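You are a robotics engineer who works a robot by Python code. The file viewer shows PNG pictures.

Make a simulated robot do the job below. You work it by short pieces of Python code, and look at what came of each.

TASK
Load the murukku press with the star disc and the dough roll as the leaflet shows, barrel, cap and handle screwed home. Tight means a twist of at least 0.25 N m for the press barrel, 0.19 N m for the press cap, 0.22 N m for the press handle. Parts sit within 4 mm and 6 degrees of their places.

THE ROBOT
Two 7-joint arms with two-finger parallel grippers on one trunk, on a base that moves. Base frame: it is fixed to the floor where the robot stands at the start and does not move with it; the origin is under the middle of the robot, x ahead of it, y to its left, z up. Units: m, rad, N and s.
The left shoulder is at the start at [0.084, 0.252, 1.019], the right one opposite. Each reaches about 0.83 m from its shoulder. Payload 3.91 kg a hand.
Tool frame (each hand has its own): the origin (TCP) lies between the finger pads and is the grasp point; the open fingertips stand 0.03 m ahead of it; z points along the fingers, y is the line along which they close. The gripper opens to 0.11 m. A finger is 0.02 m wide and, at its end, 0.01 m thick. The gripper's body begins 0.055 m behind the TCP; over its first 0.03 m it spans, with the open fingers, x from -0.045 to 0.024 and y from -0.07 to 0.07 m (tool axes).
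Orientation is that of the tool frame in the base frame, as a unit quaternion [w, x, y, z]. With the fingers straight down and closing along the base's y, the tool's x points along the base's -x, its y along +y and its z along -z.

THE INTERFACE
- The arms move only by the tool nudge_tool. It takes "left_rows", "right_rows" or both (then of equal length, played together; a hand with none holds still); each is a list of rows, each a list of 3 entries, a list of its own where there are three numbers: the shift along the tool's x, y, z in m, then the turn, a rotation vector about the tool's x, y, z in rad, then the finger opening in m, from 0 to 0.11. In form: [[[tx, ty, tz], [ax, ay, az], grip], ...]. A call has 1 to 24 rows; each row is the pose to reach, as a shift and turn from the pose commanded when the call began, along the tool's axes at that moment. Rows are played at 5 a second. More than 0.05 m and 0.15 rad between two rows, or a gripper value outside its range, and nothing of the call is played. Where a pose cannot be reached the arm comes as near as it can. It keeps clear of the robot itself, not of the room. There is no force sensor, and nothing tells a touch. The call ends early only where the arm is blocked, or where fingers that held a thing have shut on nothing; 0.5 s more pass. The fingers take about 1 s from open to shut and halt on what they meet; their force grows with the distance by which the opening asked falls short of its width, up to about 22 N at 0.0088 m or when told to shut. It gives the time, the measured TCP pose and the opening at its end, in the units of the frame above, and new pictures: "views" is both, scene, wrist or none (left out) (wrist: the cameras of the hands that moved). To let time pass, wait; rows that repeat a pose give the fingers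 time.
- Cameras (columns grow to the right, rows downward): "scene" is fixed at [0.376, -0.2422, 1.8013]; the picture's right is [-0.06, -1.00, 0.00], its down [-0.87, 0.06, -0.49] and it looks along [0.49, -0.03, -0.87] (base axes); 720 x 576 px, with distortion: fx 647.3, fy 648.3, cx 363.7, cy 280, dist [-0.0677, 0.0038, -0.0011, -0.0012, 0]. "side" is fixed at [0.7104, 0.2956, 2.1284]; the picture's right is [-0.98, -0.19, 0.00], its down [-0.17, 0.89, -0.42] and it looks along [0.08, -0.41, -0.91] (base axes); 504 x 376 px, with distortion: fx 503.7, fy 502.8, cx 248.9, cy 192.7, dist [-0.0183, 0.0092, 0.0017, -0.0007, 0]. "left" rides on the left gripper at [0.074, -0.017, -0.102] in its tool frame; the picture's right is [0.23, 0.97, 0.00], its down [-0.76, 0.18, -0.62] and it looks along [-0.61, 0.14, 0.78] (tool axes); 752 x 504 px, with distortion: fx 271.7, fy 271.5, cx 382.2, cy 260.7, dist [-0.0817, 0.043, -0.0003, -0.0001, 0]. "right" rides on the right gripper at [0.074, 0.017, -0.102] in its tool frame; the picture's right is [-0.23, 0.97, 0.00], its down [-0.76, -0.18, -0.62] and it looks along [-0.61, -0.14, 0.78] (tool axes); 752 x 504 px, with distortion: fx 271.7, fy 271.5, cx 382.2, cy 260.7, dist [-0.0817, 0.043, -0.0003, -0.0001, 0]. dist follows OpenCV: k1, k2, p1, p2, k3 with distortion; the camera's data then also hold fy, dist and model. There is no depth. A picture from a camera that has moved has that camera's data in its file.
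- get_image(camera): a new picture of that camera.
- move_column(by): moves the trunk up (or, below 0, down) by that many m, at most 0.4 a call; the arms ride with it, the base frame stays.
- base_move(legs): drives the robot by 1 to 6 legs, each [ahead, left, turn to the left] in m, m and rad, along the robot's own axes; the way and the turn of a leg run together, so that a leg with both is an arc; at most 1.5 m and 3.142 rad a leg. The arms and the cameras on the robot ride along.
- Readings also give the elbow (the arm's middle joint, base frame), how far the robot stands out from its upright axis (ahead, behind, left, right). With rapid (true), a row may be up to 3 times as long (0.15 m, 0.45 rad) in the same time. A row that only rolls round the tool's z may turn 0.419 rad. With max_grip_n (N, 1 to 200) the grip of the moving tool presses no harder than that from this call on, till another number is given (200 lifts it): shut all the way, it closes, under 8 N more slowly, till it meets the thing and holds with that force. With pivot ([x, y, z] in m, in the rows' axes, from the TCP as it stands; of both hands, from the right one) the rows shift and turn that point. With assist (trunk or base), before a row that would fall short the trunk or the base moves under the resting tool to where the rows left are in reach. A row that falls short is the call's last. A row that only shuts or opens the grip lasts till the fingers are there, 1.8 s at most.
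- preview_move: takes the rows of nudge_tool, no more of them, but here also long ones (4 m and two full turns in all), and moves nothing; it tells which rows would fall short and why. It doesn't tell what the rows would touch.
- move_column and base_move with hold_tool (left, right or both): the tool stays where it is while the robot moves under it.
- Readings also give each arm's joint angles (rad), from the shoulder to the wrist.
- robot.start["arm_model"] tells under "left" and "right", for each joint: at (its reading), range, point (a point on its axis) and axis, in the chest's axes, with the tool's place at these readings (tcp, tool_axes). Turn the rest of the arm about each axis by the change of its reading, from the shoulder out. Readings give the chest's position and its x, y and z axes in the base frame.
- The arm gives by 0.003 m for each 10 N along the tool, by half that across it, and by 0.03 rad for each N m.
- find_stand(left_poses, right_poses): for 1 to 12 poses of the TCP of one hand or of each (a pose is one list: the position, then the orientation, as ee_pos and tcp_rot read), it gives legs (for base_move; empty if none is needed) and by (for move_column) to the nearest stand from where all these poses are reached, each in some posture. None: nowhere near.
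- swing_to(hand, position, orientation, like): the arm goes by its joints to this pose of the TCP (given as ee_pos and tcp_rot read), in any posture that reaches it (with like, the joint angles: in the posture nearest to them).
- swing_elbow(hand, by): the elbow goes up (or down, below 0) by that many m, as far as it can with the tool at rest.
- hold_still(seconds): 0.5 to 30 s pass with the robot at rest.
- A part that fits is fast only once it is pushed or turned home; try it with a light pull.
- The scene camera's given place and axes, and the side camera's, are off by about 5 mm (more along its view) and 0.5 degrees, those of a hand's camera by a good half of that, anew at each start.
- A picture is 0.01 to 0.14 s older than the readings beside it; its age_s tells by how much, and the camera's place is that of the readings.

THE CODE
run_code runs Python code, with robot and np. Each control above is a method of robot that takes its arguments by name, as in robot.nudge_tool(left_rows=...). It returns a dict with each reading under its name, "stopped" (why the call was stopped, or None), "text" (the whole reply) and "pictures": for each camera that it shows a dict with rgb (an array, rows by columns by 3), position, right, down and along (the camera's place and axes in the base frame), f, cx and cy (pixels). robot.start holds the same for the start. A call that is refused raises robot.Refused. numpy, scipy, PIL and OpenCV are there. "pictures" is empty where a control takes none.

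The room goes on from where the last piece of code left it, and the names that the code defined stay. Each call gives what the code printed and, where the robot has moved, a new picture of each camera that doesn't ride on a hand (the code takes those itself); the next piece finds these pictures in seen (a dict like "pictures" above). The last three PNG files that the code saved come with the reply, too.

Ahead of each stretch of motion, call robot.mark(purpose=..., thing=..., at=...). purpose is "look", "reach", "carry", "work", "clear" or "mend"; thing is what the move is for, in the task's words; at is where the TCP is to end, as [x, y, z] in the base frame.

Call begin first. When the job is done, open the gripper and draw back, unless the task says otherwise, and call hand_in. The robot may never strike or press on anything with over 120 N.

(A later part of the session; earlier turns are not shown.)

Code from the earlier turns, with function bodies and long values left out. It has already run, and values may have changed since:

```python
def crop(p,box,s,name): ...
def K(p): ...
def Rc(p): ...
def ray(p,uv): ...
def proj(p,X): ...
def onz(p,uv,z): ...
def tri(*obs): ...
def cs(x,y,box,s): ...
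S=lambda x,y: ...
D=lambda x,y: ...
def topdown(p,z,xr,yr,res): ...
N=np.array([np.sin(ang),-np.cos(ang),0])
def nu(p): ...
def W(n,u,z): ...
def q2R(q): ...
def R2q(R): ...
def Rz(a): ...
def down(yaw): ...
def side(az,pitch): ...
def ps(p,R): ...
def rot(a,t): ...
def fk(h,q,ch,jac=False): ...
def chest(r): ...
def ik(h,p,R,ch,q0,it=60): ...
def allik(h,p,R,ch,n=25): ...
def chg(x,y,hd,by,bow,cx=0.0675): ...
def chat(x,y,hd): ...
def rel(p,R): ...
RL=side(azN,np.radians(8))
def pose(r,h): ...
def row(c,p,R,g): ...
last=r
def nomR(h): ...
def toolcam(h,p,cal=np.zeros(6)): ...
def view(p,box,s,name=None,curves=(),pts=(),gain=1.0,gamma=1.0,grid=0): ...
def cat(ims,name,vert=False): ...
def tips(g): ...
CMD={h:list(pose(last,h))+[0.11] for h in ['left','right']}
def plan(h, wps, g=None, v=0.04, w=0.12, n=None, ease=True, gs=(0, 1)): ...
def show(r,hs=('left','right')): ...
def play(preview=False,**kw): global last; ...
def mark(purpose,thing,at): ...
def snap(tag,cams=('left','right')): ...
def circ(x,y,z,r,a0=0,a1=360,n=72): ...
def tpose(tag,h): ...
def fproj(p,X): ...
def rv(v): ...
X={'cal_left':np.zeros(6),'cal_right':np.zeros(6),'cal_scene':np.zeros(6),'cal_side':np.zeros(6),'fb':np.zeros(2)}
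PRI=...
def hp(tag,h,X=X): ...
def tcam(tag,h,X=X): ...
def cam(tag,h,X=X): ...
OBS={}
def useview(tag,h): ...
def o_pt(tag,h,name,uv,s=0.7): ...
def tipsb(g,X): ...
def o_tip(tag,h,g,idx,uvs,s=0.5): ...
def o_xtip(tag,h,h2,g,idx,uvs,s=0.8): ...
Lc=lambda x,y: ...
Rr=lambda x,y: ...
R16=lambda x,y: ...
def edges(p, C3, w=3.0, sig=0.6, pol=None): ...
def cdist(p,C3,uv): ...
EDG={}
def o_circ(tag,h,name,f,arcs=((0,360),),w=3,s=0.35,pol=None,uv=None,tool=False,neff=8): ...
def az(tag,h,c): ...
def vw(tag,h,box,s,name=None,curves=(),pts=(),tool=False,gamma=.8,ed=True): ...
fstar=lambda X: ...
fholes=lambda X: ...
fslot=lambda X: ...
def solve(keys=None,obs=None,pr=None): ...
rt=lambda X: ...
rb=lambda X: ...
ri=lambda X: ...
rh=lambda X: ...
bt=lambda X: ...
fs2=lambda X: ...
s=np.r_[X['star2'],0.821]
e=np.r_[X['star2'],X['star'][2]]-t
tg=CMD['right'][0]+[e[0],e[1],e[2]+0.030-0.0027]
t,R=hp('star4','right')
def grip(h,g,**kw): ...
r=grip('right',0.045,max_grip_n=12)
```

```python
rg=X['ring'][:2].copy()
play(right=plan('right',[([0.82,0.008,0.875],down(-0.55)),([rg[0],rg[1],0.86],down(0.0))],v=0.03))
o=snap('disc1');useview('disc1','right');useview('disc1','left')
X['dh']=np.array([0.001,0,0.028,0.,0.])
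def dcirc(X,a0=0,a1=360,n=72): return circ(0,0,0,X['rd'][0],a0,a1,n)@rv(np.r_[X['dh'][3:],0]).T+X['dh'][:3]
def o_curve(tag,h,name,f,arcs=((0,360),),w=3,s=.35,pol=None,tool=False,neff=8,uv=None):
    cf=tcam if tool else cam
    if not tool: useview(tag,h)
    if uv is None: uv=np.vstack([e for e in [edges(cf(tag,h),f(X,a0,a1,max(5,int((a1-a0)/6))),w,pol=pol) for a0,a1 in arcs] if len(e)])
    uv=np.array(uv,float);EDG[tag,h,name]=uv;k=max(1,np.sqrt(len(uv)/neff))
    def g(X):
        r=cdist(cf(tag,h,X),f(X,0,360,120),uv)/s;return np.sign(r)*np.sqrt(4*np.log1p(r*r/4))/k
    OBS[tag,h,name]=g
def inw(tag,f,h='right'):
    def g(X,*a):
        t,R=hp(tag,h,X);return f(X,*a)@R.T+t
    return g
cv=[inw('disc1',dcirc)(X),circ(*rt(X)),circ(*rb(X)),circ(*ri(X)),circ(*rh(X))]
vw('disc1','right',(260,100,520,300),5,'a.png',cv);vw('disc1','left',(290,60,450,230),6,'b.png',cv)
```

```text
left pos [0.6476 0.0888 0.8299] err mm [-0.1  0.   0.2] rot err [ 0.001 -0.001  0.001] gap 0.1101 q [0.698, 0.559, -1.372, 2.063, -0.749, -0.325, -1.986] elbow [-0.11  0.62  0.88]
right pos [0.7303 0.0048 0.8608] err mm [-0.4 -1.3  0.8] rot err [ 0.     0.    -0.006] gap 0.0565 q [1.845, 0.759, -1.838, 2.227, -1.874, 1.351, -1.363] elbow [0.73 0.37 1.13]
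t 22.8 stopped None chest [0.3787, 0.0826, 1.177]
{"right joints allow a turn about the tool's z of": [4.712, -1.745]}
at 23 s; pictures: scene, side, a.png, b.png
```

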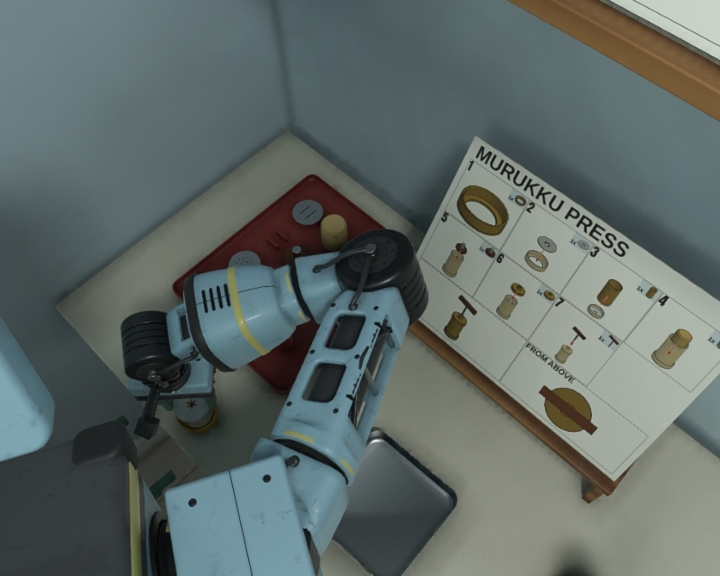

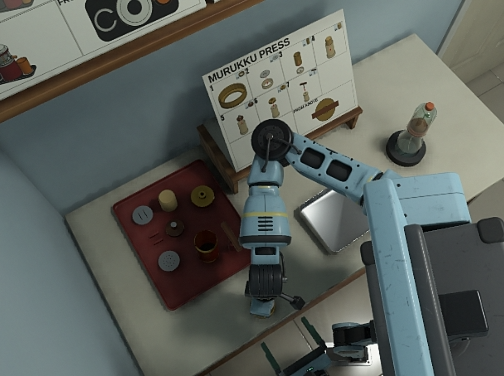

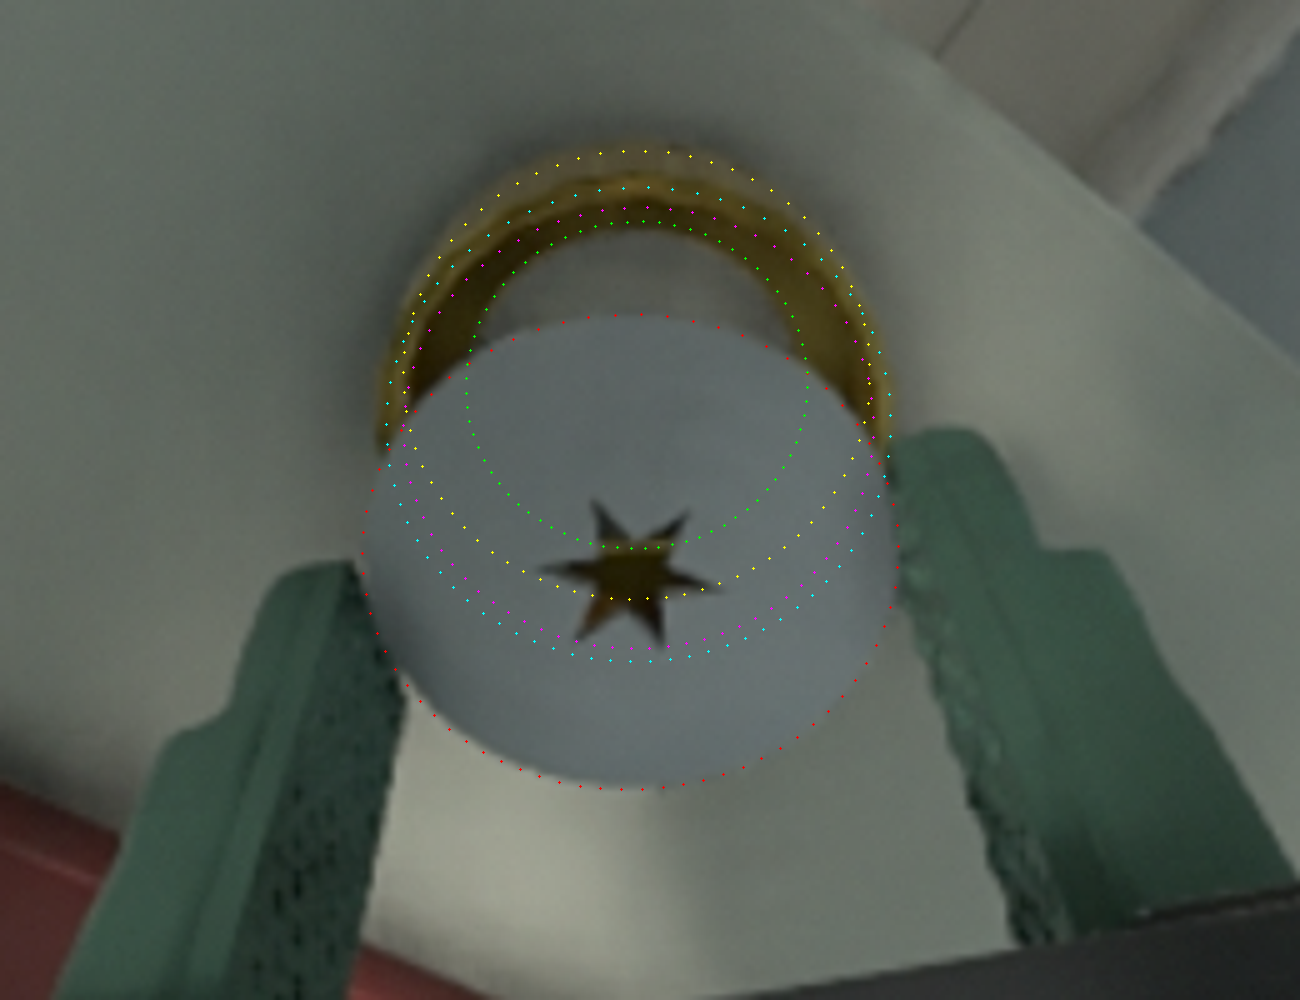

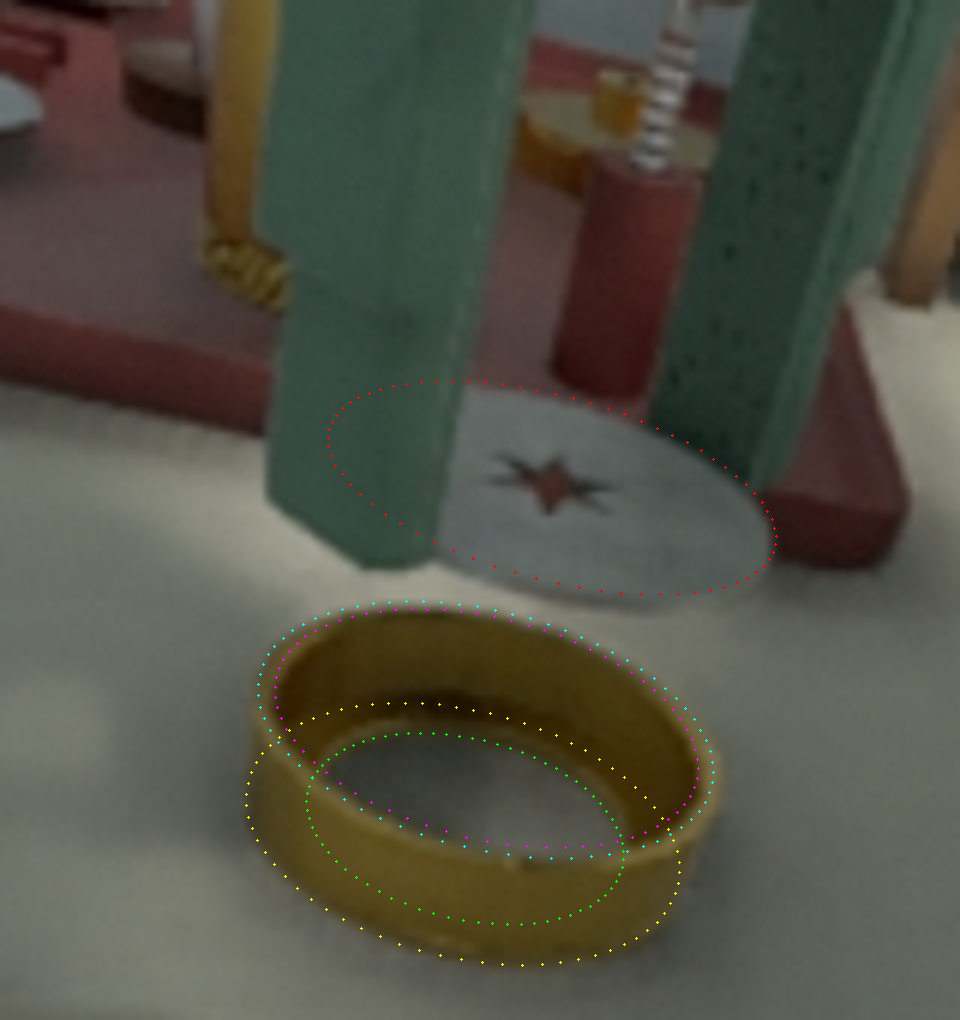

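```python
for k in list(OBS):
    if k[2] in('rt','rb'): del OBS[k];EDG.pop(k)
X['ring'][4]=0.034;X['ring'][6]=0.023;X['ring'][2]=0.797
o_curve('disc1','right','dh',dcirc,arcs=[(-65,65),(120,240)],tool=True,w=2.5)
o_circ('disc1','right','ri',ri,arcs=[(100,260)],w=2.5)
o_circ('disc1','left','ri',ri,w=2.5)
a=az('disc1','left',X['ring']);o_circ('disc1','left','rb',rb,arcs=[(a-70,a+70)],pol=[1,0,-1]);o_circ('disc1','left','rt',rt,arcs=[(a+80,a+280)],pol=[0.6,0,-1],w=2);o_circ('disc1','left','rh',rh,arcs=[(a+110,a+250)],pol=[1,0,-1])
o_circ('disc1','right','rb',rb,arcs=[(130,220)],pol=[1,0,-1])
L6=lambda x,y:cs(x,y,(290,60),6)
def f(X):
    t,R=hp('disc1','right',X);return (fproj(cam('disc1','left',X),t+R@X['dh'][:3])[0]-L6(551,483))/0.5
OBS['disc1','left','dc']=f
solve(pr=['cal_left','cal_right','star','rd','ring','fb','dh','d_disc1_right','d_disc1_left'])
t,R=hp('disc1','right');print(t-CMD['right'][0],t+R@X['dh'][:3]-X['ring'][:3])
cv=[inw('disc1',dcirc)(X),circ(*rt(X)),circ(*rb(X)),circ(*ri(X)),circ(*rh(X))]
vw('disc1','right',(320,115,460,265),7,'a.png',cv);vw('disc1','left',(320,110,430,230),9,'b.png',cv)
```

```text
cal_left [-0.0004  0.0009  0.0005  0.0009 -0.0027  0.0005] sd mm [0.4 0.4 0.7 1.8 2.1 1.8]
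cal_right [-0.0005 -0.002  -0.0008  0.0016 -0.0055  0.0033] sd mm [0.4 0.3 0.6 1.8 1.9 1.7]
fb [0.0023 0.0002] sd mm [0.3 0.4]
star [ 0.9668 -0.004   0.7859] sd mm [0.5 0.4 0.6]
rd [0.0292] sd mm [0.1]
ring [0.7296 0.0066 0.7971 0.7811 0.0333 0.0307 0.0232] sd mm [0.8 0.7 0.9 1.  0.3 0.2 0.4]
d_disc1_right [-0.      0.0002 -0.0001 -0.     -0.      0.    ] sd mm [0.6 0.6 0.6 1.2 1.2 1.2]
d_disc1_left [ 0.     -0.0002  0.0001  0.     -0.0001 -0.0001] sd mm [0.6 0.6 0.6 1.2 1.2 1.2]
dh [ 0.0012  0.0002  0.0282 -0.0106  0.0011] sd mm [ 0.4  0.2  0.8 13.5 14.8]
bad {} cost 66.15546733515579
[ 0.0001 -0.001   0.0007] [-0.0001 -0.0013  0.0354]
at 23 s; pictures: a.png, b.png
```

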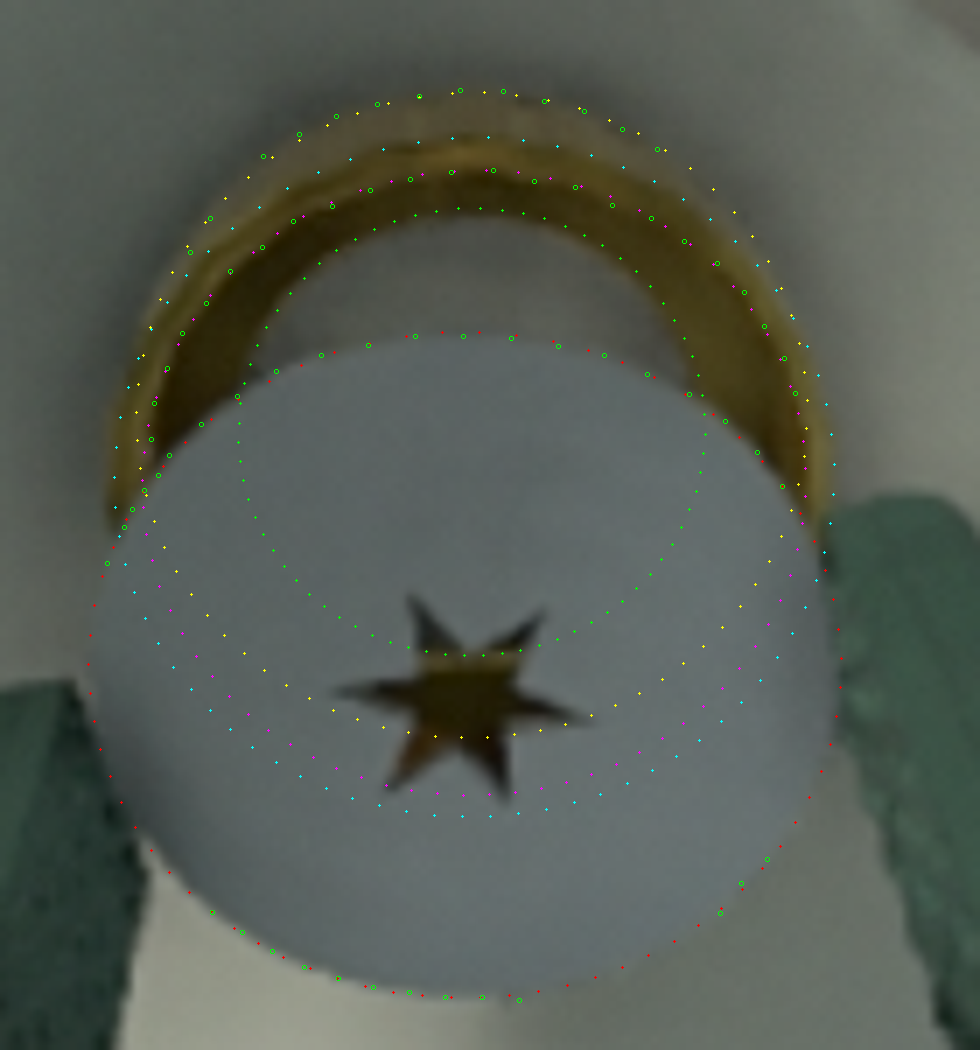

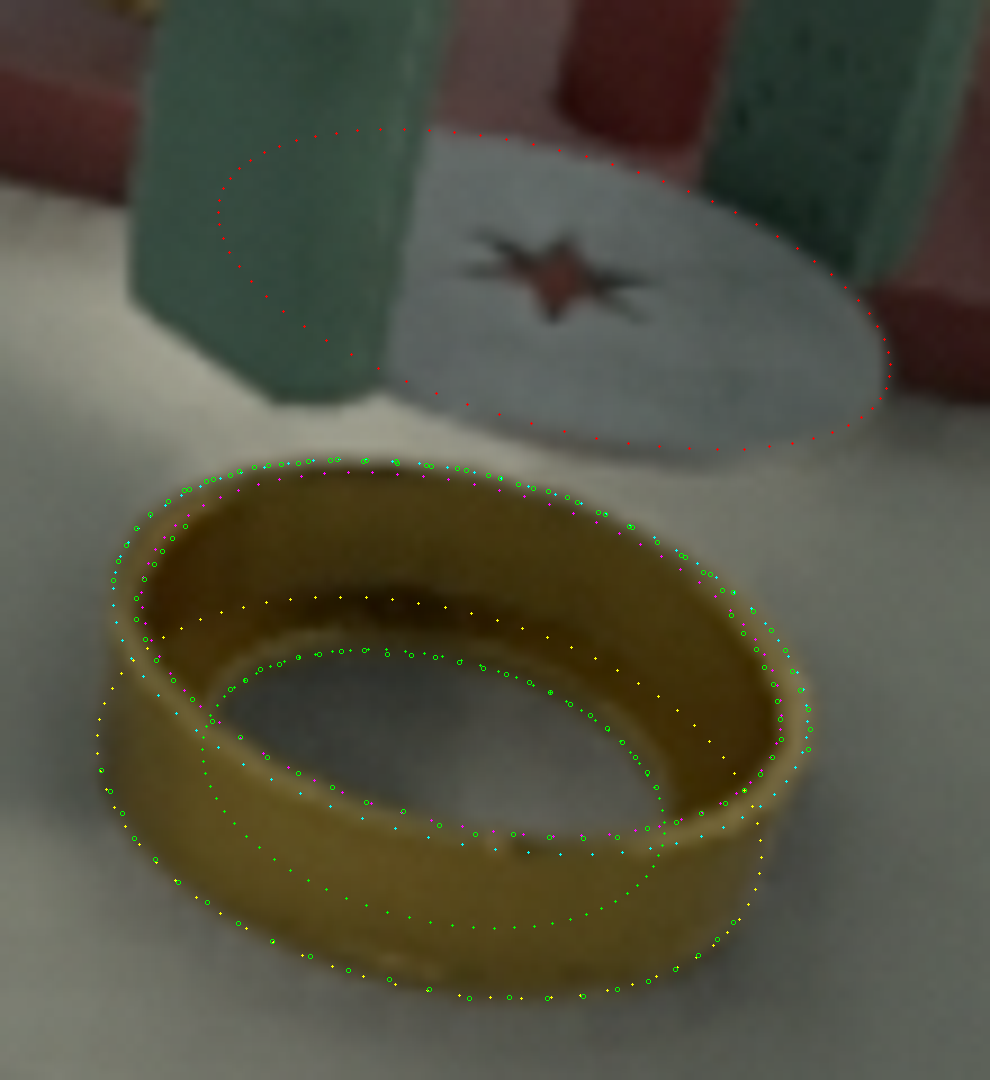

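```python
tg=CMD['right'][0]+[0.0001,0.0013,-0.0326]
play(right=plan('right',[(tg,down(0.0))],n=4))
o=snap('disc2');useview('disc2','right');useview('disc2','left')
X['d_disc2_left']=X['d_disc1_left'].copy()
t,R=hp('disc2','right');print(t-CMD['right'][0],t+R@X['dh'][:3]-X['ring'][:3])
cv=[inw('disc2',dcirc)(X),circ(*rt(X)),circ(*rb(X)),circ(*ri(X))]
cat([vw('disc2','right',(320,140,460,275),5,None,cv),vw('disc2','right',(320,140,460,275),5)],'a.png');cat([vw('disc2','left',(320,130,430,230),7,None,cv),vw('disc2','left',(320,130,430,230),7)],'b.png')
```

```text
left pos [0.6477 0.0887 0.8299] err mm [ 0.  -0.1  0.2] rot err [ 0.001 -0.001 -0.001] gap 0.1101 q [0.698, 0.559, -1.372, 2.063, -0.749, -0.326, -1.986] elbow [-0.11  0.62  0.88]
right pos [0.73   0.0082 0.8277] err mm [-0.8  0.8  0.3] rot err [ 0.     0.    -0.006] gap 0.0565 q [1.778, 0.737, -1.869, 2.178, -1.951, 1.312, -1.361] elbow [0.72 0.37 1.11]
t 23.8 stopped None chest [0.3788, 0.0825, 1.177]
{"right joints allow a turn about the tool's z of": [4.712, -1.745]}
[ 0.0001 -0.0001  0.0008] [0.     0.0009 0.0029]
at 24 s; pictures: scene, side, a.png, b.png
```

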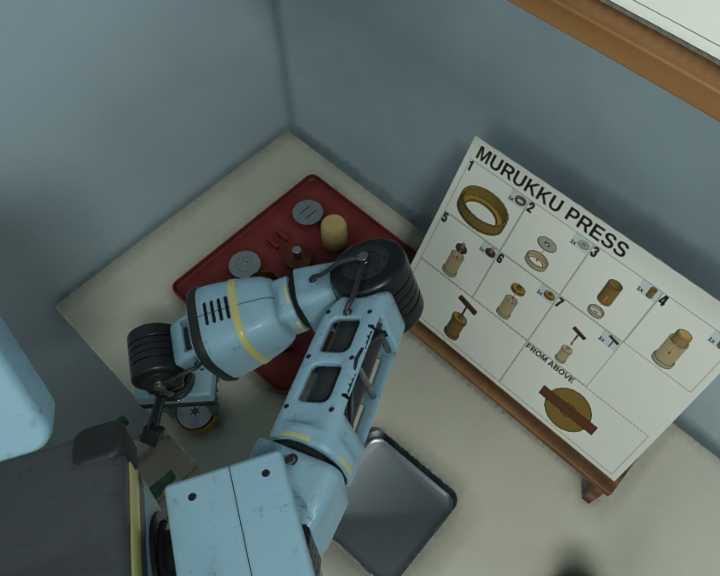

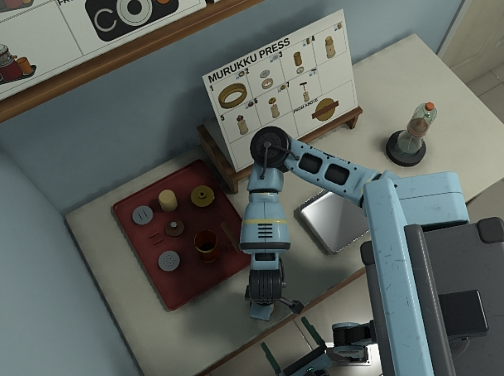

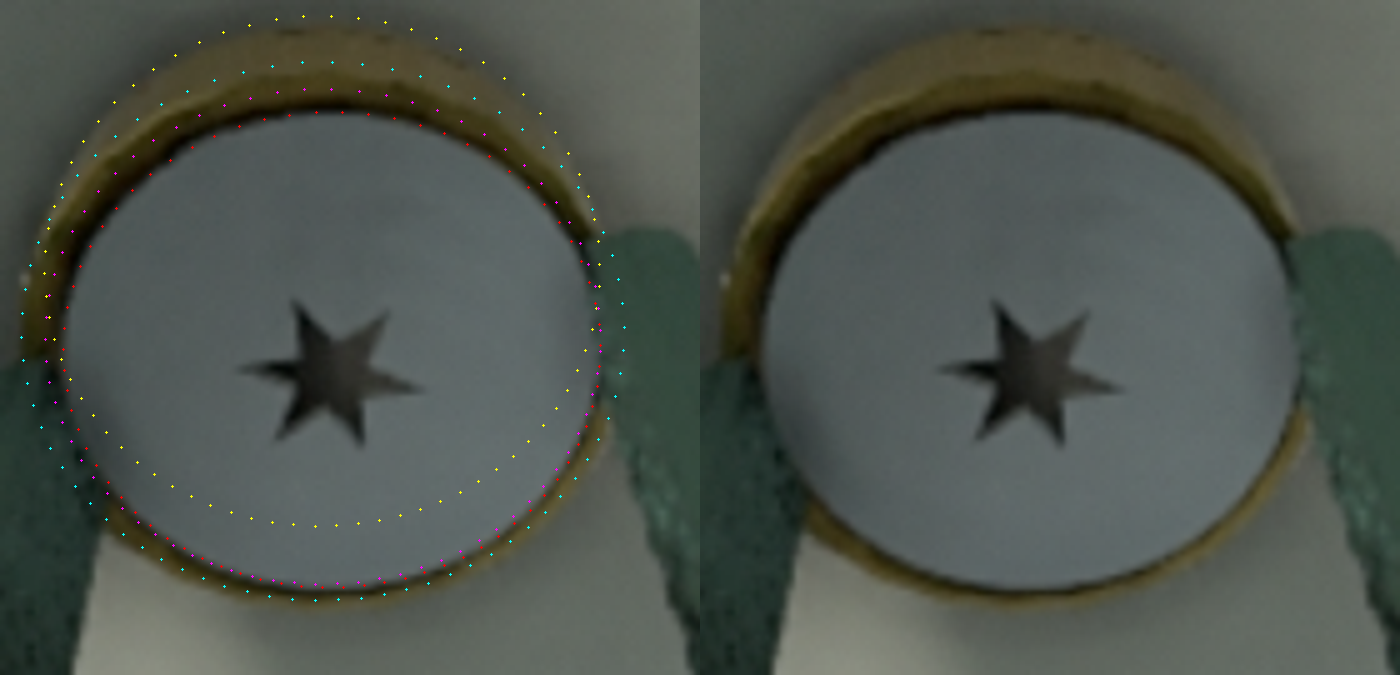

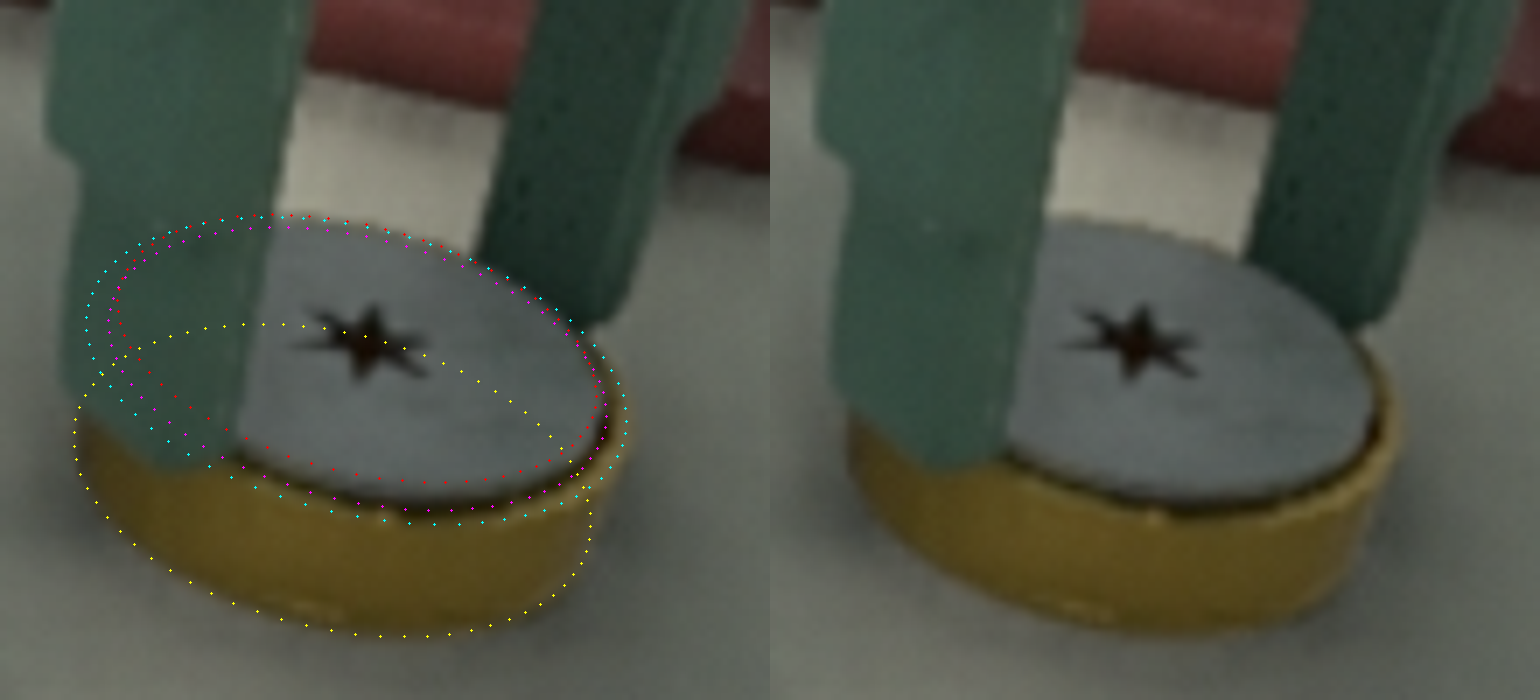

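```python
R5=lambda x,y:cs(x-700,y,(320,140),5)
o_circ('disc2','right','rt',rt,uv=[R5(*a) for a in [(722,330),(745,240),(800,163),(870,112),(950,82),(1030,73),(1120,88),(1200,127),(1270,195),(1305,440),(1260,518),(1180,578),(1100,601),(1020,607),(930,597),(850,568),(810,535)]],s=.5)
solve(['d_disc2_right'],[('disc2','right','rt')])
o_circ('disc2','right','rt2',rt,arcs=[(-65,65)],w=1.5);o_circ('disc2','right','rb',rb,arcs=[(130,220)],pol=[1,0,-1])
def f(X):
    t,R=hp('disc2','right',X);return (fproj(cam('disc2','left',X),t+R@X['dh'][:3])[0]-cs(1137-770,341,(320,130),7))/0.5
OBS['disc2','left','dc']=f
a=az('disc2','left',X['ring']);o_circ('disc2','left','rb',rb,arcs=[(a-60,a+70)],pol=[1,0,-1])
solve(pr=['cal_left','cal_right','ring','dh','d_disc2_right','d_disc2_left'])
t,R=hp('disc2','right');print(t-CMD['right'][0],t+R@X['dh'][:3]-X['ring'][:3])
cv=[inw('disc2',dcirc)(X),circ(*rt(X)),circ(*rb(X)),circ(*ri(X))]
vw('disc2','right',(320,140,460,275),8,'a.png',cv)
```

```text
d_disc2_right [-0.0009  0.0002 -0.0008  0.      0.0001 -0.    ] sd mm [0.2 0.2 0.5 1.2 1.2 1.2]
bad {} cost 4.976352615989706
cal_left [-0.0004  0.0009  0.0005  0.0011 -0.0027  0.0005] sd mm [0.4 0.4 0.7 1.8 2.1 1.8]
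cal_right [-0.0005 -0.002  -0.0006  0.0016 -0.0059  0.0033] sd mm [0.4 0.3 0.6 1.8 1.9 1.7]
ring [0.73   0.0063 0.7971 0.7808 0.0333 0.0307 0.0234] sd mm [0.6 0.5 0.7 0.7 0.2 0.2 0.3]
dh [ 0.0013  0.0002  0.028  -0.0145  0.0027] sd mm [ 0.3  0.2  0.7 13.6 13.5]
d_disc2_right [-0.0005  0.0002 -0.0003  0.     -0.      0.    ] sd mm [0.4 0.5 0.5 1.2 1.2 1.2]
d_disc2_left [ 0.0002 -0.      0.0001 -0.     -0.      0.    ] sd mm [0.5 0.6 0.6 1.2 1.2 1.2]
bad {} cost 78.40210966963069
[-0.0004  0.0001  0.0006] [-0.0009  0.0014  0.0028]
at 24 s; pictures: a.png
```

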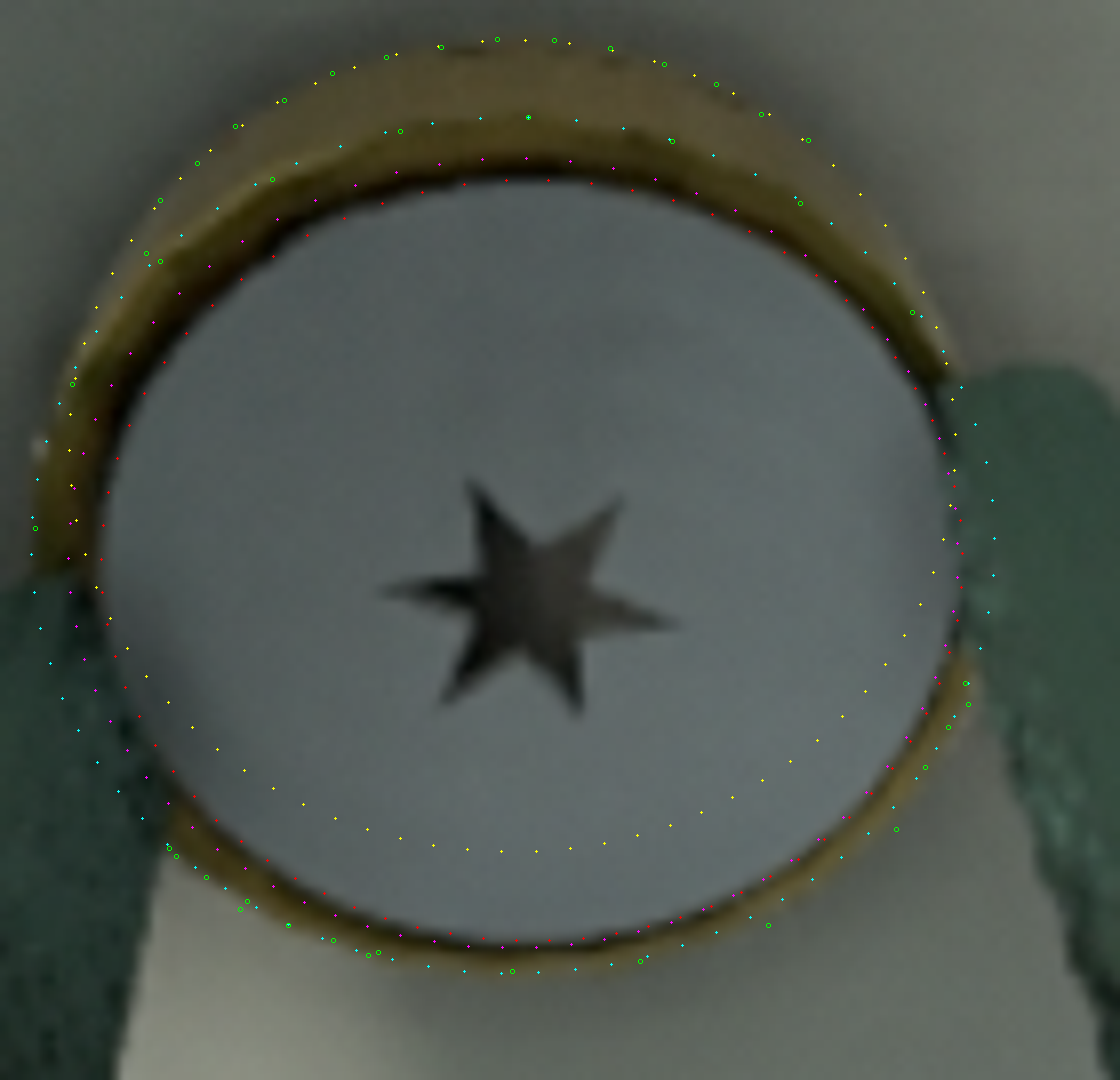

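```python
tg=CMD['right'][0]+[0.0008,-0.0012,-0.0002]
play(right=plan('right',[(tg,down(0.0))],n=1))
o=snap('disc3');useview('disc3','right')
o_circ('disc3','right','rt2',rt,arcs=[(-65,65)],w=2.5);o_circ('disc3','right','rb',rb,arcs=[(105,255)],pol=[1,0,-1]);solve(['d_disc3_right'],[('disc3','right','rt2'),('disc3','right','rb')])
t,R=hp('disc3','right');e=t+R@X['dh'][:3]-X['ring'][:3];print(e)
im=[vw('disc3','right',(320,140,460,275),5)]
if np.linalg.norm(e[:2])<0.0011:
    mark('clear','star disc',CMD['right'][0])
    grip('right',0.076)
    o=snap('disc4');im.append(vw('disc4','right',(320,140,460,275),5));vw('disc4','left',(320,130,430,230),8,'b.png')
cat(im,'a.png')
```

```text
left pos [0.6477 0.0887 0.8299] err mm [ 0.  -0.1  0.2] rot err [ 0.001 -0.001  0.001] gap 0.1101 q [0.698, 0.559, -1.372, 2.063, -0.749, -0.325, -1.986] elbow [-0.11  0.62  0.88]
right pos [0.7291 0.0057 0.8279] err mm [-2.5 -0.5  0.7] rot err [ 0.     0.    -0.006] gap 0.0565 q [1.778, 0.744, -1.871, 2.182, -1.953, 1.311, -1.363] elbow [0.73 0.37 1.11]
t 24.3 stopped None chest [0.3788, 0.0825, 1.177]
{"right joints allow a turn about the tool's z of": [4.712, -1.745]}
d_disc3_right [-0.0006  0.0008  0.0014  0.0002  0.     -0.    ] sd mm [0.2 0.1 0.3 1.2 1.2 1.2]
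bad {} cost 18.20577292251708
[-0.0014  0.0004  0.0045]
at 24 s; pictures: scene, side, a.png
```

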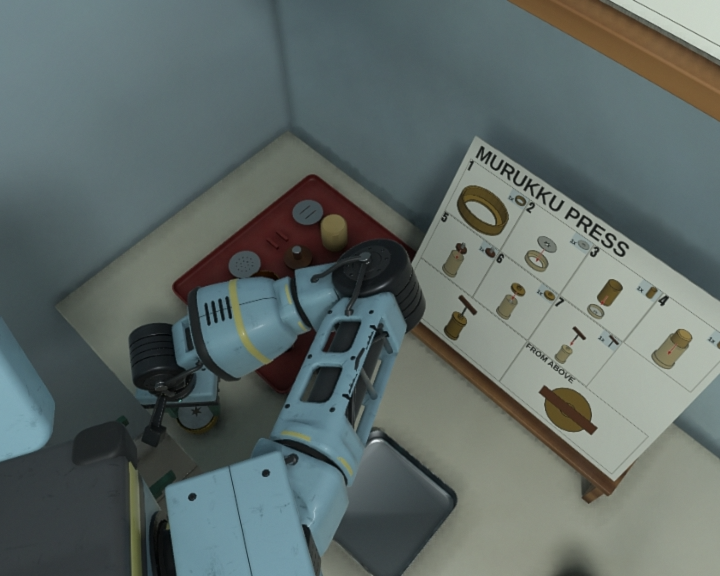

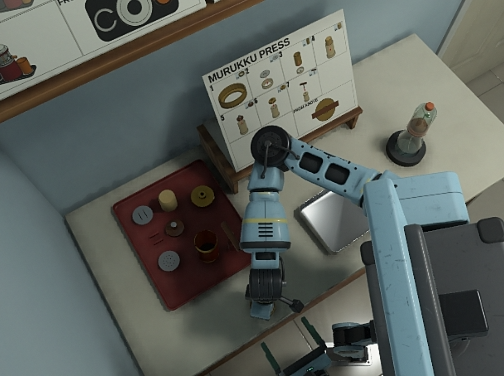

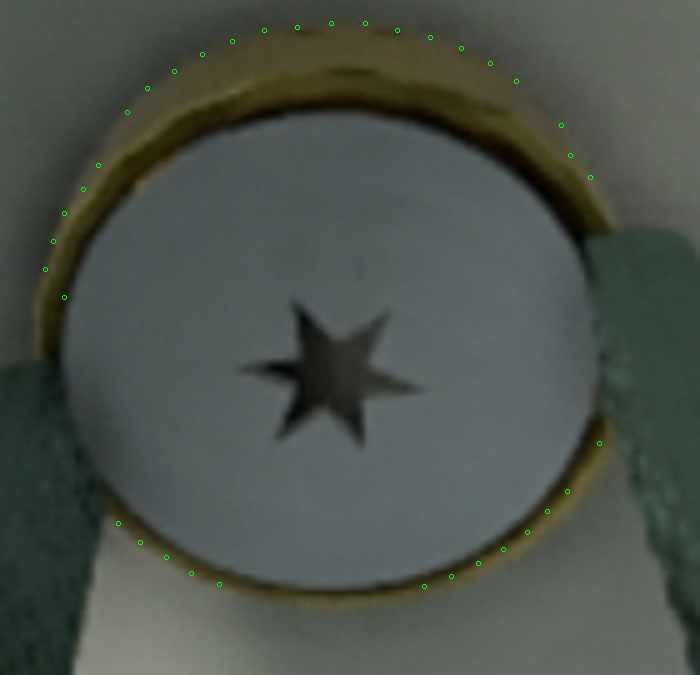

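```python
for k in [('disc3','right','rt2'),('disc3','right','rb')]: del OBS[k],EDG[k]
mark('clear','star disc',CMD['right'][0])
grip('right',0.076)
o=snap('disc4');cat([vw('disc4','right',(320,140,460,275),5),vw('disc4','left',(320,130,430,230),7)],'a.png')
```

```text
left pos [0.6476 0.0887 0.8299] err mm [-0.1 -0.1  0.2] rot err [ 0.001 -0.001  0.001] gap 0.1101 q [0.698, 0.559, -1.372, 2.063, -0.749, -0.325, -1.986] elbow [-0.11  0.62  0.88]
right pos [0.7309 0.0051 0.8279] err mm [-0.7 -1.1  0.7] rot err [ 0.     0.    -0.006] gap 0.0755 q [1.778, 0.744, -1.869, 2.18, -1.951, 1.311, -1.367] elbow [0.73 0.37 1.11]
t 24.9 stopped None chest [0.3788, 0.0826, 1.177]
{"right joints allow a turn about the tool's z of": [4.712, -1.745]}
at 25 s; pictures: scene, side, a.png
```

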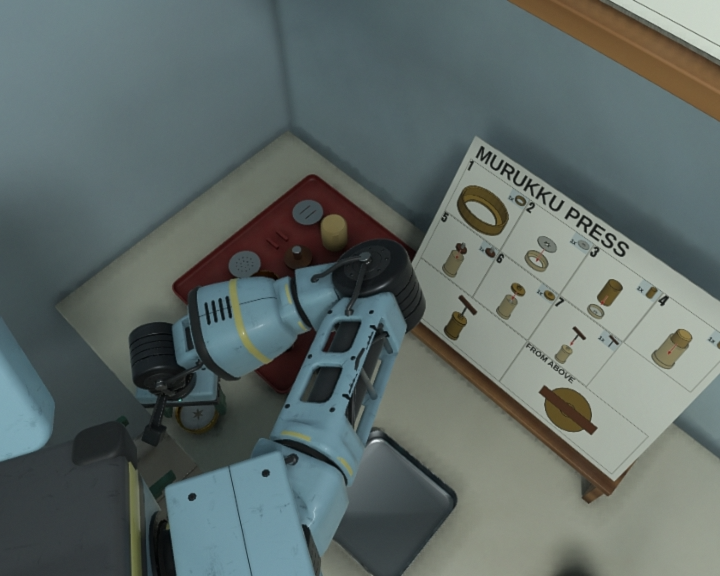

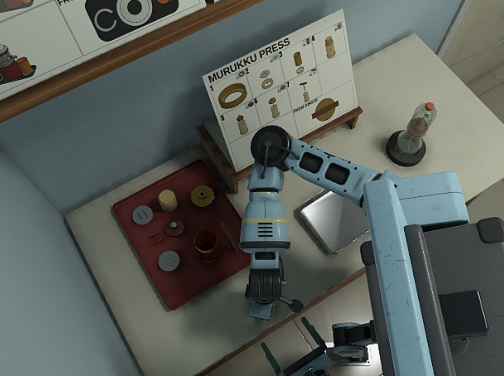

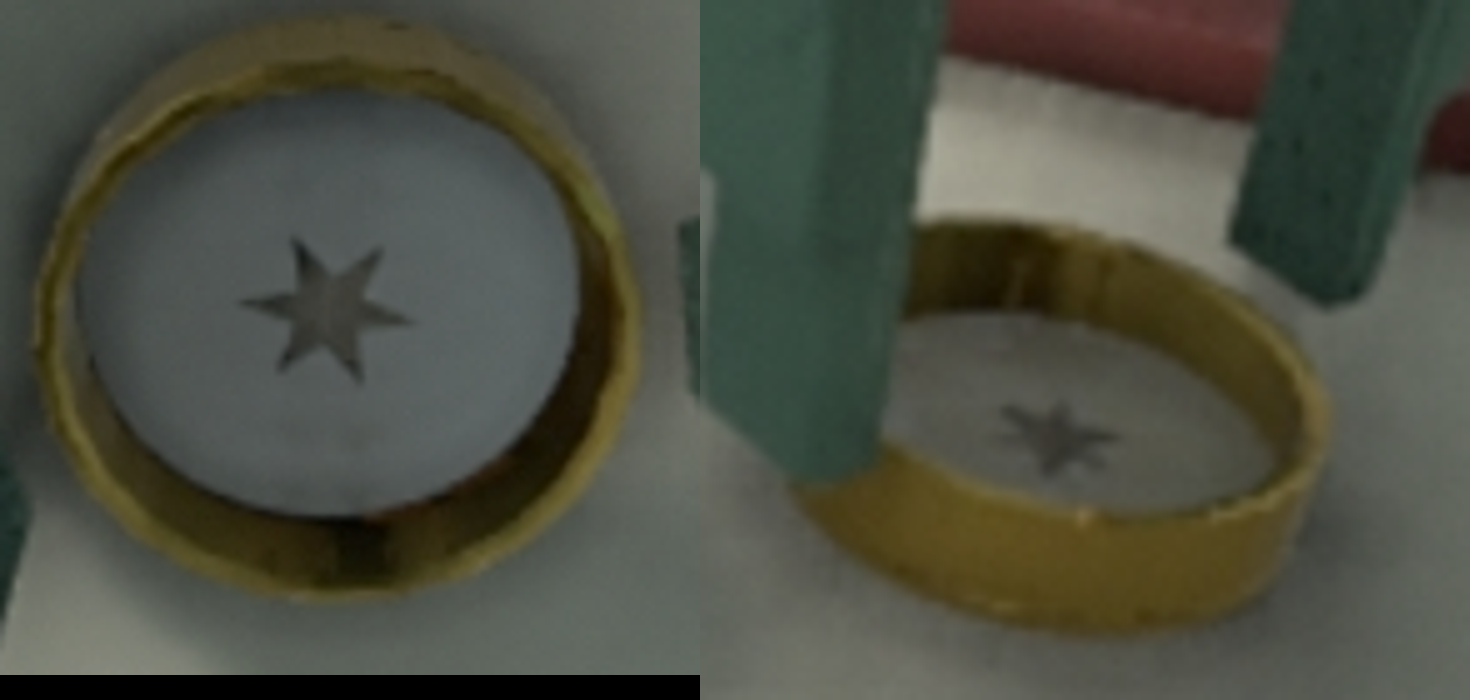

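```python
print('edge',nu(onz(cam('stand','left'),R16(600,372),0.7805)),nu(onz(cam('disc1','right'),cs(1100,185,(260,100),5),0.7805)),'ring',nu(X['ring'][:3]))
X['d_disc4_left']=X['d_disc2_left'].copy();PRI['d_disc4_left']=PRI['d_disc2_left']
print('disc',tri((cam('disc4','right'),cs(328,313,(320,140),5)),(cam('disc4','left'),cs(1058-700,432,(320,130),7))))
rg=X['ring'][:2].copy()
tl,Rl=hp('disc2','left');offL=tl-CMD['left'][0];print(offL)
Lh=np.r_[rg,0.797]-0.02*N-offL
bp=X['barreltop'].copy();print(bp)
pr_=plan('right',[([0.745,-0.003,0.90],down(0.03)),([0.82,-0.055,0.955],down(0.18)),([bp[0]-0.012,bp[1]+0.008,0.95],down(0.3)),([bp[0],bp[1],0.925],down(0.3))],g=0.078,v=0.033)
pl_=[tuple(CMD['left'])]*4+plan('left',[(Lh-0.04*N+[0,0,0.008],RL),(Lh,RL)],g=0.086,n=len(pr_)-4)
mark('reach','press barrel',bp-[0,0,0.005])
play(right=pr_,left=pl_)
o=snap('bar1');useview('bar1','left');useview('bar1','right')
bb=lambda X:(*X['barreltop'][:2],X['star'][2]-.002,X['rbar'][0])
vw('bar1','right',(100,0,620,400),2.5,'a.png',[circ(*bt(X)),circ(*bb(X)),circ(*fholes(X))],[X['hbar1'],X['hbar2'],X['caphole'],X['pistontop'],X['doughtop']])
vw('bar1','left',(200,0,560,340),3.2,'b.png',[circ(*rt(X)),circ(*rb(X)),circ(*ri(X))])
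```

```text
edge [0.4406 0.5347 0.7805] [0.4309 0.5765 0.7805] ring [0.4876 0.5433 0.7971]
disc (array([0.7295, 0.0054, 0.7862]), [0.00012624131730118305, 0.00012624131730130554])
[-0.0002  0.0005  0.0004]
[ 0.9054 -0.1112  0.8847]
left pos [0.7175 0.0213 0.7958] err mm [ 0.7  0.8 -0.8] rot err [ 0.002 -0.003  0.002] gap 0.0861 q [0.763, 0.272, -1.349, 1.71, -0.763, -0.248, -1.957] elbow [-0.02  0.6   0.86]
right pos [ 0.9063 -0.1117  0.9253] err mm [ 0.9 -0.5  0.3] rot err [ 0.004  0.003 -0.005] gap 0.0787 q [1.99, 0.998, -1.745, 1.772, -1.597, 1.405, -2.403] elbow [0.76 0.29 1.16]
t 27.6 stopped None chest [0.3787, 0.0826, 1.177]
{"left joints allow a turn about the tool's z of": [2.269, -4.014], "right joints allow a turn about the tool's z of": [5.411, -0.524]}
at 28 s; pictures: scene, side, a.png, b.png
```

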